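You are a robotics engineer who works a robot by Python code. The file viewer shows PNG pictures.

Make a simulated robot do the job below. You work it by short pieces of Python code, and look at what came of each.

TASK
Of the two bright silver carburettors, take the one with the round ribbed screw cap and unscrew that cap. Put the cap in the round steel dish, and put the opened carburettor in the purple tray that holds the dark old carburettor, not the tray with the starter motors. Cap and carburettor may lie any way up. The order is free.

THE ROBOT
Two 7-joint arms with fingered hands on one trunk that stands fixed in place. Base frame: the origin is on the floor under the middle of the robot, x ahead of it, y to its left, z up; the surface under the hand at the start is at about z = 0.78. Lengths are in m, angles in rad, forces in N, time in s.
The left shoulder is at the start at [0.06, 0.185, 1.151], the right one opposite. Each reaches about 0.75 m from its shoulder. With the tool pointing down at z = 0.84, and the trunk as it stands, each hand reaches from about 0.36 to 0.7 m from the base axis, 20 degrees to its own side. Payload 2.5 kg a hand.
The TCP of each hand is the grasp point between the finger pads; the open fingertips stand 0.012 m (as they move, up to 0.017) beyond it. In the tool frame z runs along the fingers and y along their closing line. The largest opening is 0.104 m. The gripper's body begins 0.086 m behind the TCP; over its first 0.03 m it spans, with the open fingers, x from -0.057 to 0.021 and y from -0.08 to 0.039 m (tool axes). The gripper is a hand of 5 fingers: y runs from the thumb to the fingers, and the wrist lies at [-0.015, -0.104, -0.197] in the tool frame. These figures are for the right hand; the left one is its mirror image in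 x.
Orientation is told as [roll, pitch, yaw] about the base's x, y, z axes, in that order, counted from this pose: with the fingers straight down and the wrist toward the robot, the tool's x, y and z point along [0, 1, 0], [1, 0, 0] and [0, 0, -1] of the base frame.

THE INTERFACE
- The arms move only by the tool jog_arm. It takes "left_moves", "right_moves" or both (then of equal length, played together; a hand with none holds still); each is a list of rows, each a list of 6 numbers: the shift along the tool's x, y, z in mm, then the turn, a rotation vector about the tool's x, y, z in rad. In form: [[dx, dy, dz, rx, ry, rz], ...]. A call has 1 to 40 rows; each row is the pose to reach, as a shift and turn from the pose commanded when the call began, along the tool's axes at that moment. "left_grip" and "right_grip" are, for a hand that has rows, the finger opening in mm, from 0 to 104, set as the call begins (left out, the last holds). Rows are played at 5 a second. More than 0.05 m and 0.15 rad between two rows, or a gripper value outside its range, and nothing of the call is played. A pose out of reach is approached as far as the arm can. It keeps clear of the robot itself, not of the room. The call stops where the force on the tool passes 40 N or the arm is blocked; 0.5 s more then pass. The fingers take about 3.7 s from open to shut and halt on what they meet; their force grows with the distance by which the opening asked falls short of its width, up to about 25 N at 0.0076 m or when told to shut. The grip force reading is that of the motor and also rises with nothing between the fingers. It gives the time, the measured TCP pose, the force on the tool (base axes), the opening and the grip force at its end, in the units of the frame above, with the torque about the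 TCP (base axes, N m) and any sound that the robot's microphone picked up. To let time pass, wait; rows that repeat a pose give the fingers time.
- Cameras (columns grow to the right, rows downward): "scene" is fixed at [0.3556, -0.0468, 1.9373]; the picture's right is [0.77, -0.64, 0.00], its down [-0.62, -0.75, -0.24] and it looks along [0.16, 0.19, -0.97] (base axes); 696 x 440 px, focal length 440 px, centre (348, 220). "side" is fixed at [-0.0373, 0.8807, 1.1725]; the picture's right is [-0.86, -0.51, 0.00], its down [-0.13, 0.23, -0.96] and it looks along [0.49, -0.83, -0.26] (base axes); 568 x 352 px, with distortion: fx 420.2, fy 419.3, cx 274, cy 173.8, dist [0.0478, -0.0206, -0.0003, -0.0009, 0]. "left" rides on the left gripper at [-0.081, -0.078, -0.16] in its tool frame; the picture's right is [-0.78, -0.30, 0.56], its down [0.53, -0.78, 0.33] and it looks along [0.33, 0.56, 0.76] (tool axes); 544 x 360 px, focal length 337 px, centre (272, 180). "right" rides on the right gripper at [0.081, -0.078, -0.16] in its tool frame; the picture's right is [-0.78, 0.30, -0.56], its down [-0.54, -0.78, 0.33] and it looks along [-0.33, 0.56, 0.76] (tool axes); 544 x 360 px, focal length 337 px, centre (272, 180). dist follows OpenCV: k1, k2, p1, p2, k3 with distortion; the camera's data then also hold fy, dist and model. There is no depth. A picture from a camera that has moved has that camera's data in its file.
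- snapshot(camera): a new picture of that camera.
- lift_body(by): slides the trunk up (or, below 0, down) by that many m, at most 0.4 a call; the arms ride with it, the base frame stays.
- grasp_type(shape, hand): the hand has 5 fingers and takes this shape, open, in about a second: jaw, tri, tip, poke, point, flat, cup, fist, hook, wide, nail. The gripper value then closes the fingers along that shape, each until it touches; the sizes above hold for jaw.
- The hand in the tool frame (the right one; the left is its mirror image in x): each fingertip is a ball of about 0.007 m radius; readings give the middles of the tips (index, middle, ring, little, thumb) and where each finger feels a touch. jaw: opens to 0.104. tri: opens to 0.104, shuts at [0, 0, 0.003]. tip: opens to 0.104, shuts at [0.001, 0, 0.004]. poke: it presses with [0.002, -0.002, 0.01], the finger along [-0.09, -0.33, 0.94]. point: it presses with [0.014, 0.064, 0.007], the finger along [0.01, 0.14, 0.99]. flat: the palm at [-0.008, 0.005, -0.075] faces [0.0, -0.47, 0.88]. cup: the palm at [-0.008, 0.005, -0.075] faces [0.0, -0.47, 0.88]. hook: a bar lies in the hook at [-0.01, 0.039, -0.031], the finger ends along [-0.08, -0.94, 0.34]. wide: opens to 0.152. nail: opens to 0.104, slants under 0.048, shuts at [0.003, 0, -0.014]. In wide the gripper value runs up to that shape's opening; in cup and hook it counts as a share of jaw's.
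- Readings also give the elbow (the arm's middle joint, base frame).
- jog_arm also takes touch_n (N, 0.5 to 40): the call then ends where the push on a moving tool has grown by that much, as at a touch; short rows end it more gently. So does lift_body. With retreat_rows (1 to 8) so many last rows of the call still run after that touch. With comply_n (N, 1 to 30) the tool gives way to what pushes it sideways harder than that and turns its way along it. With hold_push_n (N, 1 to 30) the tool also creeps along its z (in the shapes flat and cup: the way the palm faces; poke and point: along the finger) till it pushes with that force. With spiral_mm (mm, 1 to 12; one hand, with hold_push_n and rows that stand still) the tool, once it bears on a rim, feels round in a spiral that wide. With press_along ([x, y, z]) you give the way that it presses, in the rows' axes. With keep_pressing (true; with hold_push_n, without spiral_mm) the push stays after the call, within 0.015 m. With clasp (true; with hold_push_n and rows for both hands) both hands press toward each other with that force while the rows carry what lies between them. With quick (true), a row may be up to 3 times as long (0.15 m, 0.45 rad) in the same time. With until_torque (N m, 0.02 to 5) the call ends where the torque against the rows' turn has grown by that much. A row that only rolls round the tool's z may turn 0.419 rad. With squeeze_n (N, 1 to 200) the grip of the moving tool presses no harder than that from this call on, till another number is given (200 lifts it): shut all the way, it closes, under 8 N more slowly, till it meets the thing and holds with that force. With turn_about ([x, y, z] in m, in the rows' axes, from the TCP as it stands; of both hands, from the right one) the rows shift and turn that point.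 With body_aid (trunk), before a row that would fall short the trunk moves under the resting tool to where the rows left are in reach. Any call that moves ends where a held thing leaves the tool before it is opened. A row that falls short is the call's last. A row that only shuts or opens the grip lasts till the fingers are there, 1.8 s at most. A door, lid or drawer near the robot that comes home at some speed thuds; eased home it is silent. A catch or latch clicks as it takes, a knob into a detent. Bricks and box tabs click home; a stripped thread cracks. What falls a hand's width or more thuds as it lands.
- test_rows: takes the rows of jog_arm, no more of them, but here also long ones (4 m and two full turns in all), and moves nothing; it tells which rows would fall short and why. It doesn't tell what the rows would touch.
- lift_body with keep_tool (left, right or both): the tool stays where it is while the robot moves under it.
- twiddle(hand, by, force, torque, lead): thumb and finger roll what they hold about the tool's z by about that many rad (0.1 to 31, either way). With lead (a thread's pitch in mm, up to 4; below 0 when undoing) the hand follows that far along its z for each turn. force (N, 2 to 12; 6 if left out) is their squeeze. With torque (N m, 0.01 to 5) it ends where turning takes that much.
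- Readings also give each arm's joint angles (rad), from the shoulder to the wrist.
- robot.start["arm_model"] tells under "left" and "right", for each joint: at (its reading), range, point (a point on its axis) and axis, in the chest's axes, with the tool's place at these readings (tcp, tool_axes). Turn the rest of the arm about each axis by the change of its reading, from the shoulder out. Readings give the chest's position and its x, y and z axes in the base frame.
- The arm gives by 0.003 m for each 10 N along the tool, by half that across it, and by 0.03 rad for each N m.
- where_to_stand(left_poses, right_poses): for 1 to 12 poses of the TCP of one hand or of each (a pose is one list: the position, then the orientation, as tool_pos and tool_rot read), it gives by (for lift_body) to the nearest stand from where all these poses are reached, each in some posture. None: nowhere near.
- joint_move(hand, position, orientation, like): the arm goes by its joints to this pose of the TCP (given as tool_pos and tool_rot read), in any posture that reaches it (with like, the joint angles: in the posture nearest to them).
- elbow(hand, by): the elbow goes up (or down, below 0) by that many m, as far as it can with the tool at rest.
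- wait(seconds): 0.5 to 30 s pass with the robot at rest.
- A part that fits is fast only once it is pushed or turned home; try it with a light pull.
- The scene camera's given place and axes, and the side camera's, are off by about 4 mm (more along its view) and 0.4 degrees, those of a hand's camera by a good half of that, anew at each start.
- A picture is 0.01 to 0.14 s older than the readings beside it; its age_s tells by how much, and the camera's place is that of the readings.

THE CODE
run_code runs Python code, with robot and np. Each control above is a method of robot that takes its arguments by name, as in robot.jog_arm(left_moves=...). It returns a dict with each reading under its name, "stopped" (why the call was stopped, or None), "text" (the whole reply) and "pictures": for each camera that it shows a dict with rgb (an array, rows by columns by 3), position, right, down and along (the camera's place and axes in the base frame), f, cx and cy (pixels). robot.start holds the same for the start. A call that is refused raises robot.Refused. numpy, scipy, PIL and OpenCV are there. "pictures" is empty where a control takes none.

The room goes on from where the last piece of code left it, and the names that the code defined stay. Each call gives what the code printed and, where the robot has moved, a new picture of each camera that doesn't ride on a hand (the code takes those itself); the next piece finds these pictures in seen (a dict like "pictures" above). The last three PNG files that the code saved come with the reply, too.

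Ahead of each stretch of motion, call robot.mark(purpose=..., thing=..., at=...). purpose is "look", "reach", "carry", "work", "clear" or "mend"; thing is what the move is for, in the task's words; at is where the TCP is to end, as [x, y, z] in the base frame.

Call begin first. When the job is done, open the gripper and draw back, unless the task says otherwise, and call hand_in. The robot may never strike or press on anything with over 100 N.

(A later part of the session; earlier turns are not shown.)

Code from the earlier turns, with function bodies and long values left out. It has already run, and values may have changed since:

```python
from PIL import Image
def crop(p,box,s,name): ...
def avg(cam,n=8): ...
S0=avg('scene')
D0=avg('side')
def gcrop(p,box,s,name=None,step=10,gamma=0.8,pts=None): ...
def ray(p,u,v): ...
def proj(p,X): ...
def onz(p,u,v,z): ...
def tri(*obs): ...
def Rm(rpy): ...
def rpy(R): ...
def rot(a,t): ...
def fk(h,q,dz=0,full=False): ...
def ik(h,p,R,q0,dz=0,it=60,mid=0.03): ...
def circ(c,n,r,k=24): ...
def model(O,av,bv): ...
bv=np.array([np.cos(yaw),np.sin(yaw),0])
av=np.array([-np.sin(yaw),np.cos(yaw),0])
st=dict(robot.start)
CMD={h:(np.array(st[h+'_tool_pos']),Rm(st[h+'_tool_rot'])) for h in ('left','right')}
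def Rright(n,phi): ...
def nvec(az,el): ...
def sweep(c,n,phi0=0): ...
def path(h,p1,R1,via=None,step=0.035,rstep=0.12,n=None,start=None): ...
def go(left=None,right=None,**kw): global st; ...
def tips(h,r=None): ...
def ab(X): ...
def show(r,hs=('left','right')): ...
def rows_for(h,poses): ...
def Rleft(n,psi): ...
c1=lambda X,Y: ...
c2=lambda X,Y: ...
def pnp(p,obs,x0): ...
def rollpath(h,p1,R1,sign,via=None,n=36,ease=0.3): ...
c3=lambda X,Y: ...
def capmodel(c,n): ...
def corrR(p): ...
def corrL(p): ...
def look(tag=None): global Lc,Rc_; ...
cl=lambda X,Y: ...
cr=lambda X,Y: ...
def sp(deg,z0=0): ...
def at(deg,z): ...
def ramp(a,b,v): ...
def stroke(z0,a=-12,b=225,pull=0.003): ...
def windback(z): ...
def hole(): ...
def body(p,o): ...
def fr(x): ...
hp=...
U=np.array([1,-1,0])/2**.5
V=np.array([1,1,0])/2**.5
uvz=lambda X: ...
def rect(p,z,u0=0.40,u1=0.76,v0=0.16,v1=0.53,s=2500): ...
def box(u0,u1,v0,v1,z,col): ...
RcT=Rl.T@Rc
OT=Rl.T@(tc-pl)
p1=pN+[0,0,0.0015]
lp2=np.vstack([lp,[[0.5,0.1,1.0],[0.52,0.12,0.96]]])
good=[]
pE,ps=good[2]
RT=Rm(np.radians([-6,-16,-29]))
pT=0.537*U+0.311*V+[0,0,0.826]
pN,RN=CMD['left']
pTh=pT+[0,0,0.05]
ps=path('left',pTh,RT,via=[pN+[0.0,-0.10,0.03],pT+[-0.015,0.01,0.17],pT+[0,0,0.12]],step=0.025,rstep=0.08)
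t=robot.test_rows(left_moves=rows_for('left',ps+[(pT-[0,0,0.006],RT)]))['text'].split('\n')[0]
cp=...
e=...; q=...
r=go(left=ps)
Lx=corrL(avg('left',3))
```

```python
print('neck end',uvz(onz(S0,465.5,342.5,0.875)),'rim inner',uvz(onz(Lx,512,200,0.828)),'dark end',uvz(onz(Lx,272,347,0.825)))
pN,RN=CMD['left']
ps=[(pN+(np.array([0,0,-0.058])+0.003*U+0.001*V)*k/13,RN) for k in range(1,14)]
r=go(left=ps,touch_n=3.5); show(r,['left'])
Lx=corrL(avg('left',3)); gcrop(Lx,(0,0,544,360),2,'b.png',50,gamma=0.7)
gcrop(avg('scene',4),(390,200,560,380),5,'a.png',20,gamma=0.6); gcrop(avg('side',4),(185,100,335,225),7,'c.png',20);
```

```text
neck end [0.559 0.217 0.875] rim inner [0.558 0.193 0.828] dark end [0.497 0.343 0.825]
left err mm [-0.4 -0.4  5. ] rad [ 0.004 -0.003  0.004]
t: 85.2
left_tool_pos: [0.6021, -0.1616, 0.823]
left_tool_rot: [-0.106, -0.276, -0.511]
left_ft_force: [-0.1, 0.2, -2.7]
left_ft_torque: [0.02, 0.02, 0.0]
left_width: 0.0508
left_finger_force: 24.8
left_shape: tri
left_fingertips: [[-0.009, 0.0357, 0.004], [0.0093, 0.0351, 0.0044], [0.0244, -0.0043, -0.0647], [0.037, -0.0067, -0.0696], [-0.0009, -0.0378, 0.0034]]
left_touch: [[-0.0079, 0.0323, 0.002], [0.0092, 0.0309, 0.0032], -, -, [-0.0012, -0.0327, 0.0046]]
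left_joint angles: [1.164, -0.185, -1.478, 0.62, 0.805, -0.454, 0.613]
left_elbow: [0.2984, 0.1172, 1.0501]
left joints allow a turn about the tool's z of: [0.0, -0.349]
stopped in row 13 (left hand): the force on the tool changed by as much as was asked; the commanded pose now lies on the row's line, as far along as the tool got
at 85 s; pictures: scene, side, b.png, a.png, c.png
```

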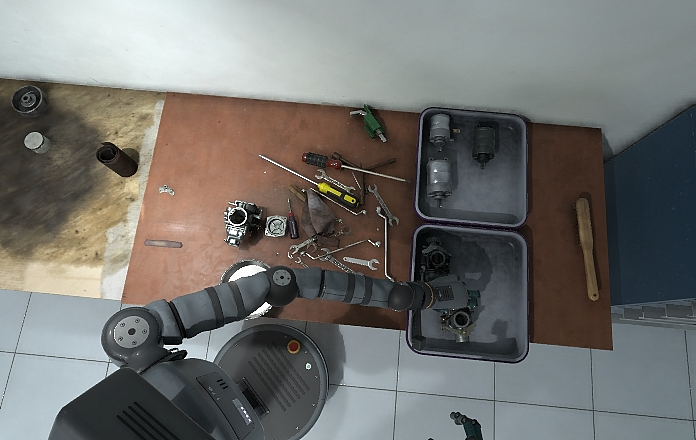

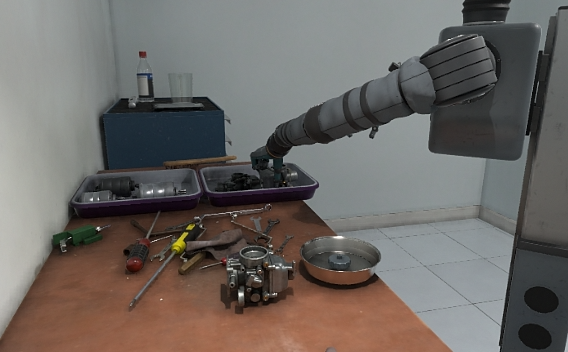

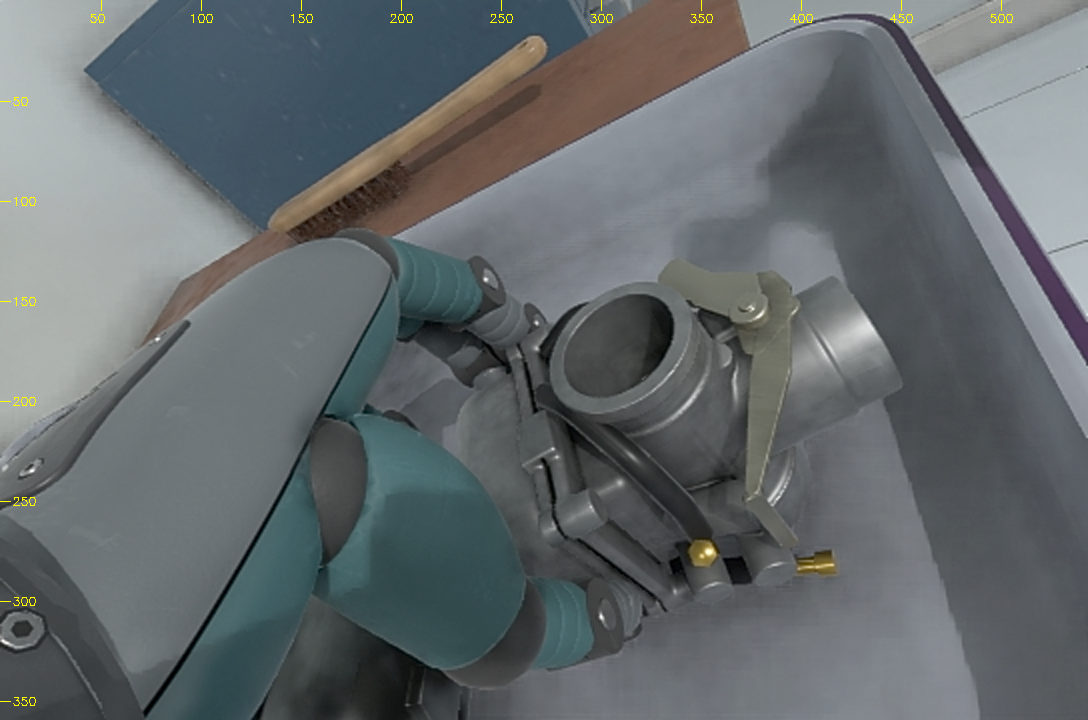

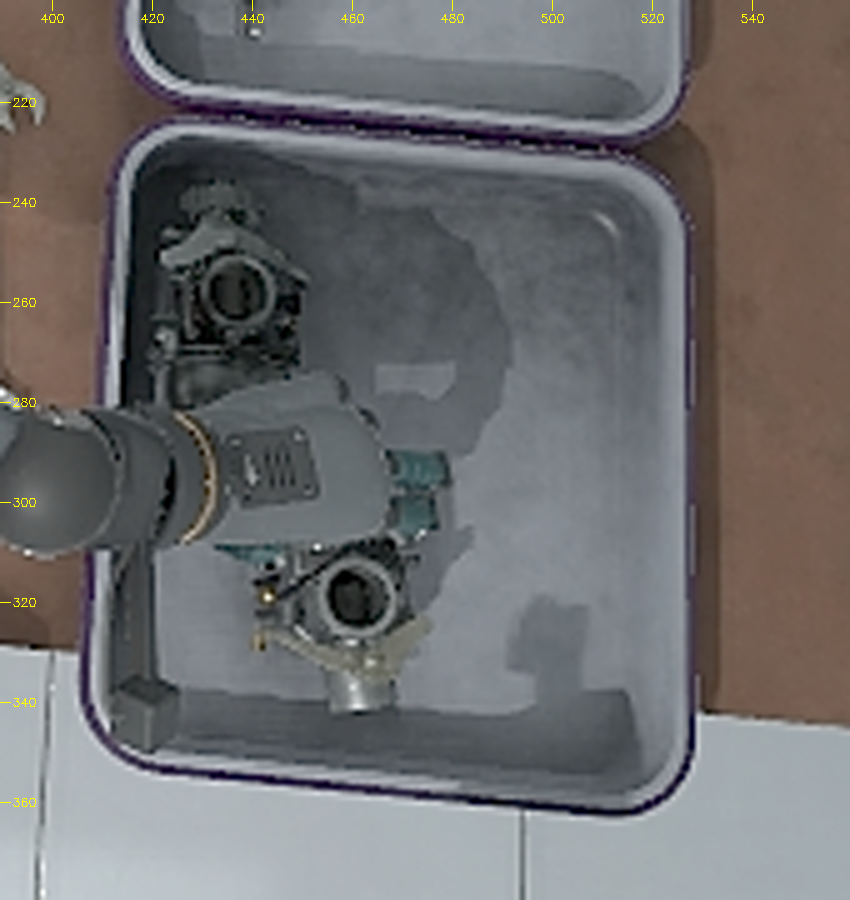

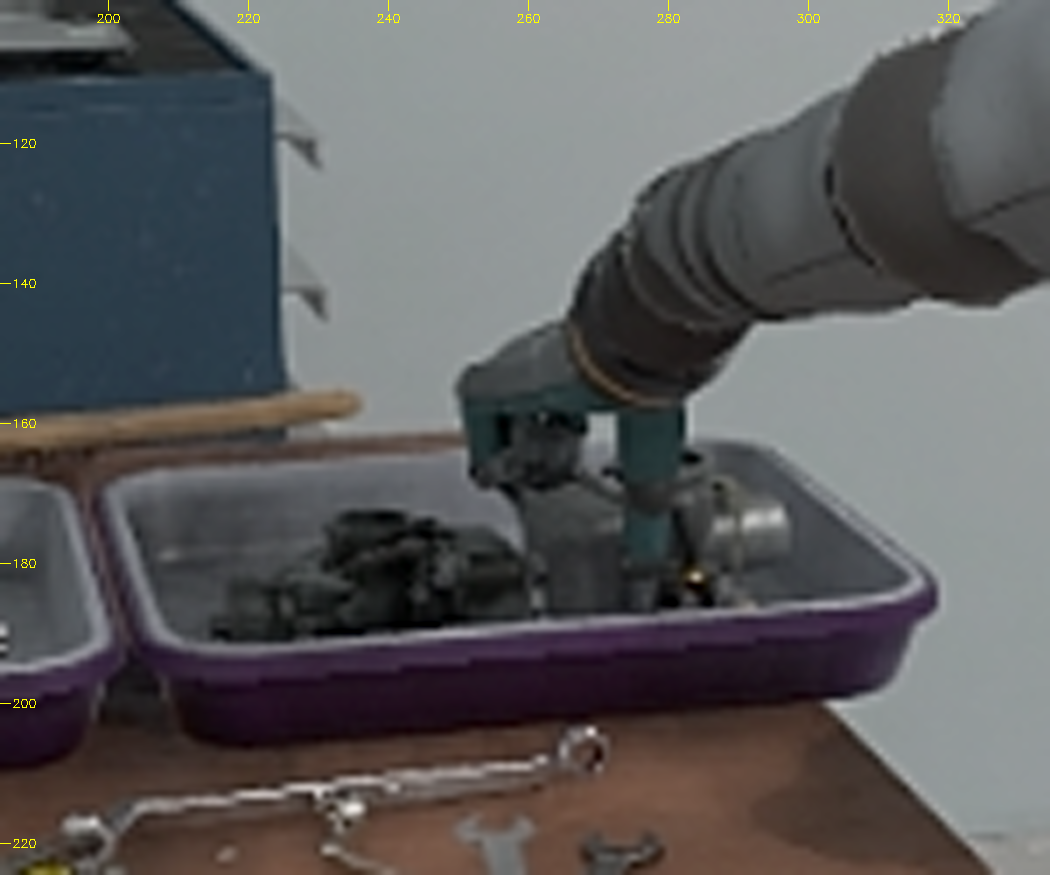

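```python
pN,RN=CMD['left']; p1=pN-[0,0,0.001]
pE=np.array([0.53,0.02,1.02]); RE=Rm(np.radians([-3,-14,-20]))
ps=[(p1,RN)]*6+path('left',pE,RE,via=[p1-0.09*RN[:,2],p1-0.18*RN[:,2]],start=(p1,RN),step=0.032)
t=robot.test_rows(left_moves=rows_for('left',ps))['text'].split('\n')[0]; print(len(ps),t); print([uvz(p).tolist() for p,R in ps[5:11]])
assert t.startswith('every')
robot.mark(purpose='clear',thing='opened carburettor',at=[float(x) for x in pE])
r=go(left=ps,left_grip=84); show(r)
Sf=avg('scene',6); Df=avg('side',6)
Image.fromarray(np.vstack([gcrop(x,(130,90,620,370),2,None,50,gamma=0.8) for x in (S0,Sf)])).save('a.png')
Image.fromarray(np.vstack([gcrop(x,(30,145,400,330),3,None,50,gamma=0.8) for x in (D0,Df)])).save('b.png')
gcrop(Sf,(390,200,560,380),5,'c.png',20,gamma=0.6);
```

```text
18 every row is in reach
[[0.54, 0.311, 0.822], [0.536, 0.312, 0.837], [0.529, 0.313, 0.856], [0.521, 0.314, 0.88], [0.51, 0.317, 0.906], [0.496, 0.321, 0.932]]
left err mm [-1.5  1.3  1.6] rad [-0.001  0.006 -0.003]
t: 89.8
left_tool_pos: [0.5285, 0.0213, 1.0216]
left_tool_rot: [-0.047, -0.245, -0.346]
left_ft_force: [0.0, 0.0, -0.4]
left_ft_torque: [0.05, 0.0, 0.01]
left_width: 0.084
left_finger_force: 0.1
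left_shape: tri
left_fingertips: [[-0.0084, 0.0488, 0.0049], [0.0089, 0.0492, 0.0041], [0.0251, -0.0073, -0.0544], [0.0354, -0.0075, -0.0614], [0.0002, -0.05, 0.0029]]
left_joint angles: [1.449, 0.607, -1.279, 1.859, 0.867, -1.204, 0.942]
left_elbow: [0.2917, 0.3241, 1.1271]
right_tool_pos: [0.3793, -0.3212, 0.9565]
right_tool_rot: [0.438, -0.003, 0.003]
right_ft_force: [-0.7, 0.7, -0.3]
right_ft_torque: [0.0, 0.01, 0.0]
right_width: 0.0534
right_finger_force: 0.0
right_shape: tri
right_fingertips: [[0.0095, 0.0338, 0.0035], [-0.0088, 0.0338, 0.0039], [-0.0246, -0.0073, -0.0552], [-0.036, -0.0079, -0.0626], [0.0005, -0.035, 0.0036]]
right_joint angles: [1.255, 1.799, -1.395, 2.012, -1.25, 0.7, -2.943]
right_elbow: [0.0211, -0.4504, 1.1655]
left joints allow a turn about the tool's z of: [2.094, -2.443]
at 90 s; pictures: scene, side, a.png, b.png, c.png
```

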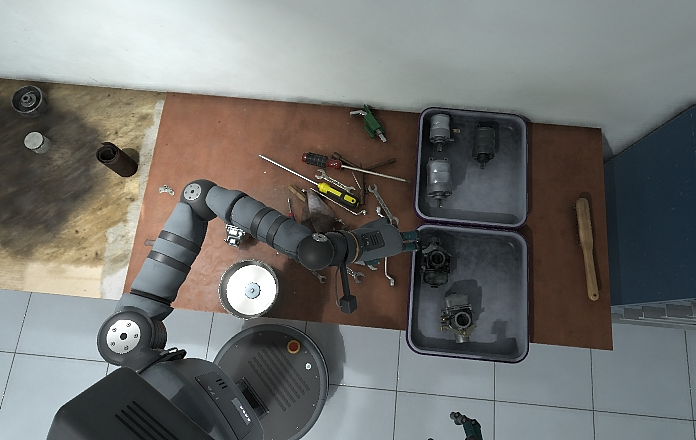

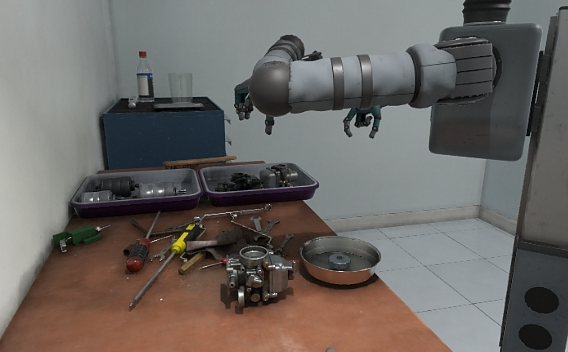

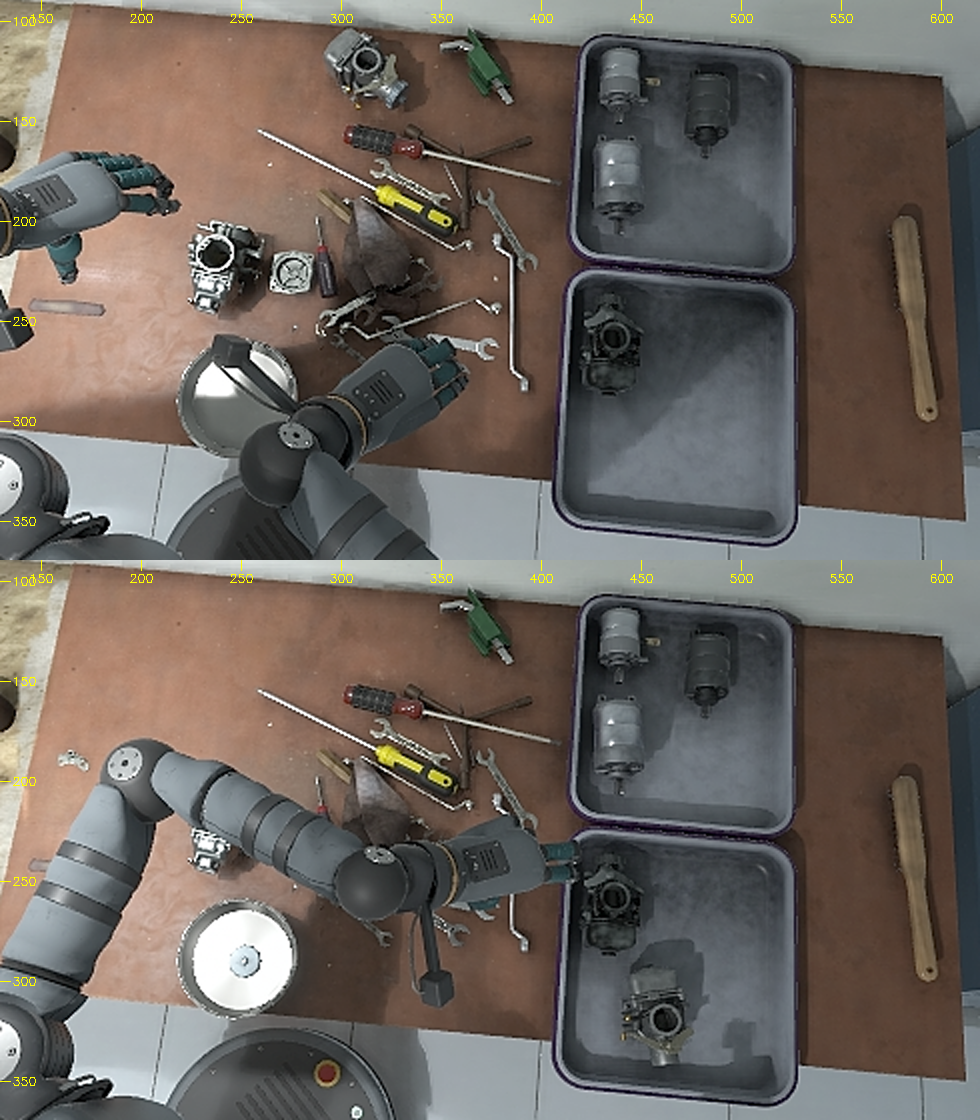

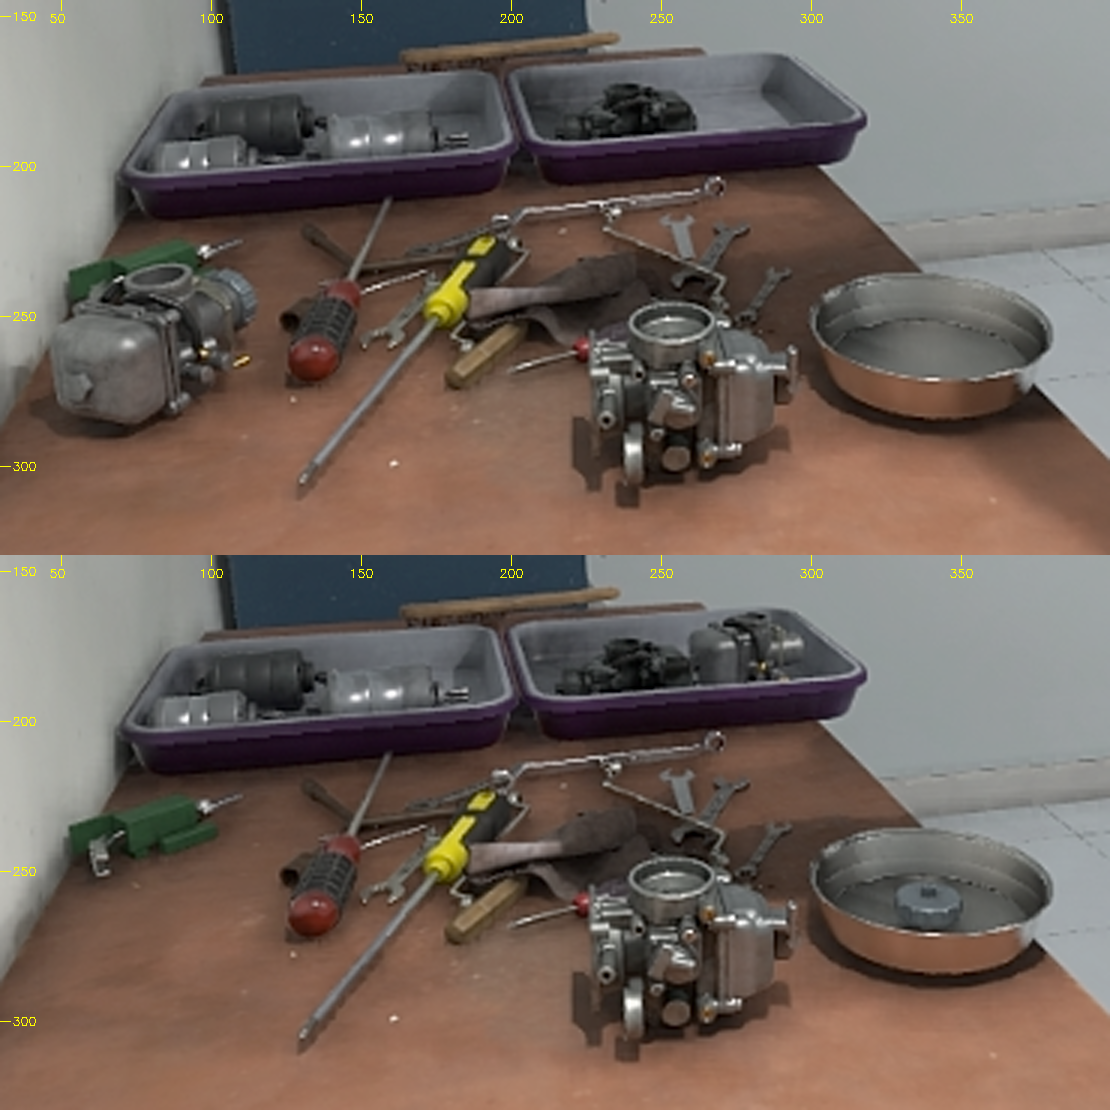

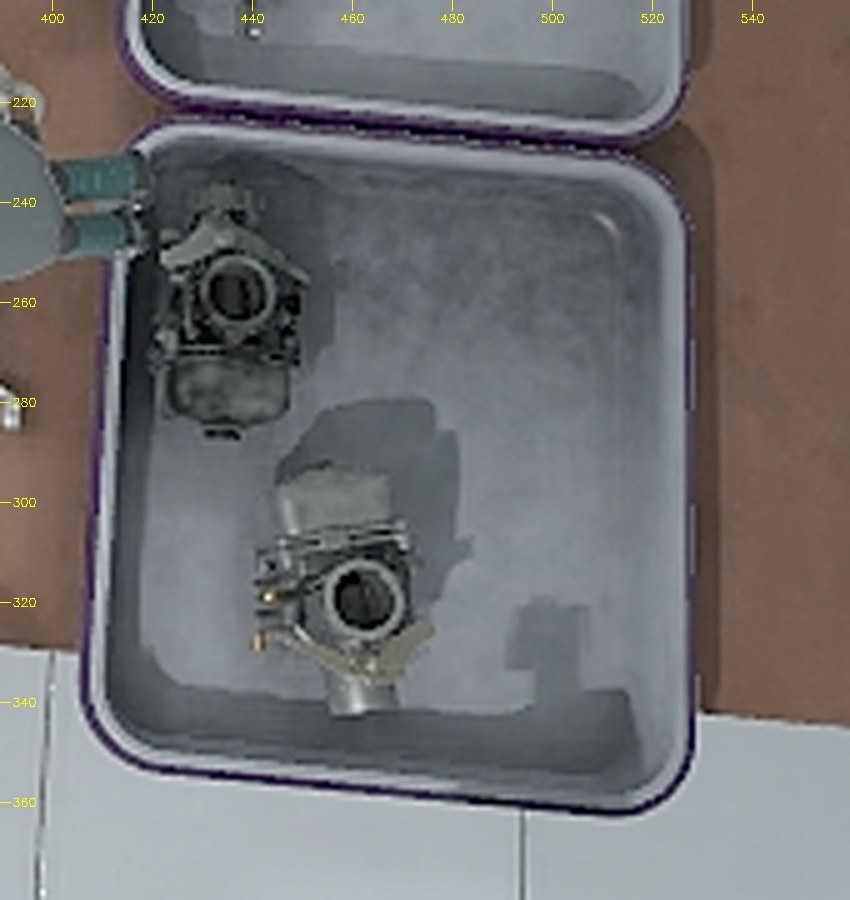

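Request:
hand_in()

```text
Handed in.
```

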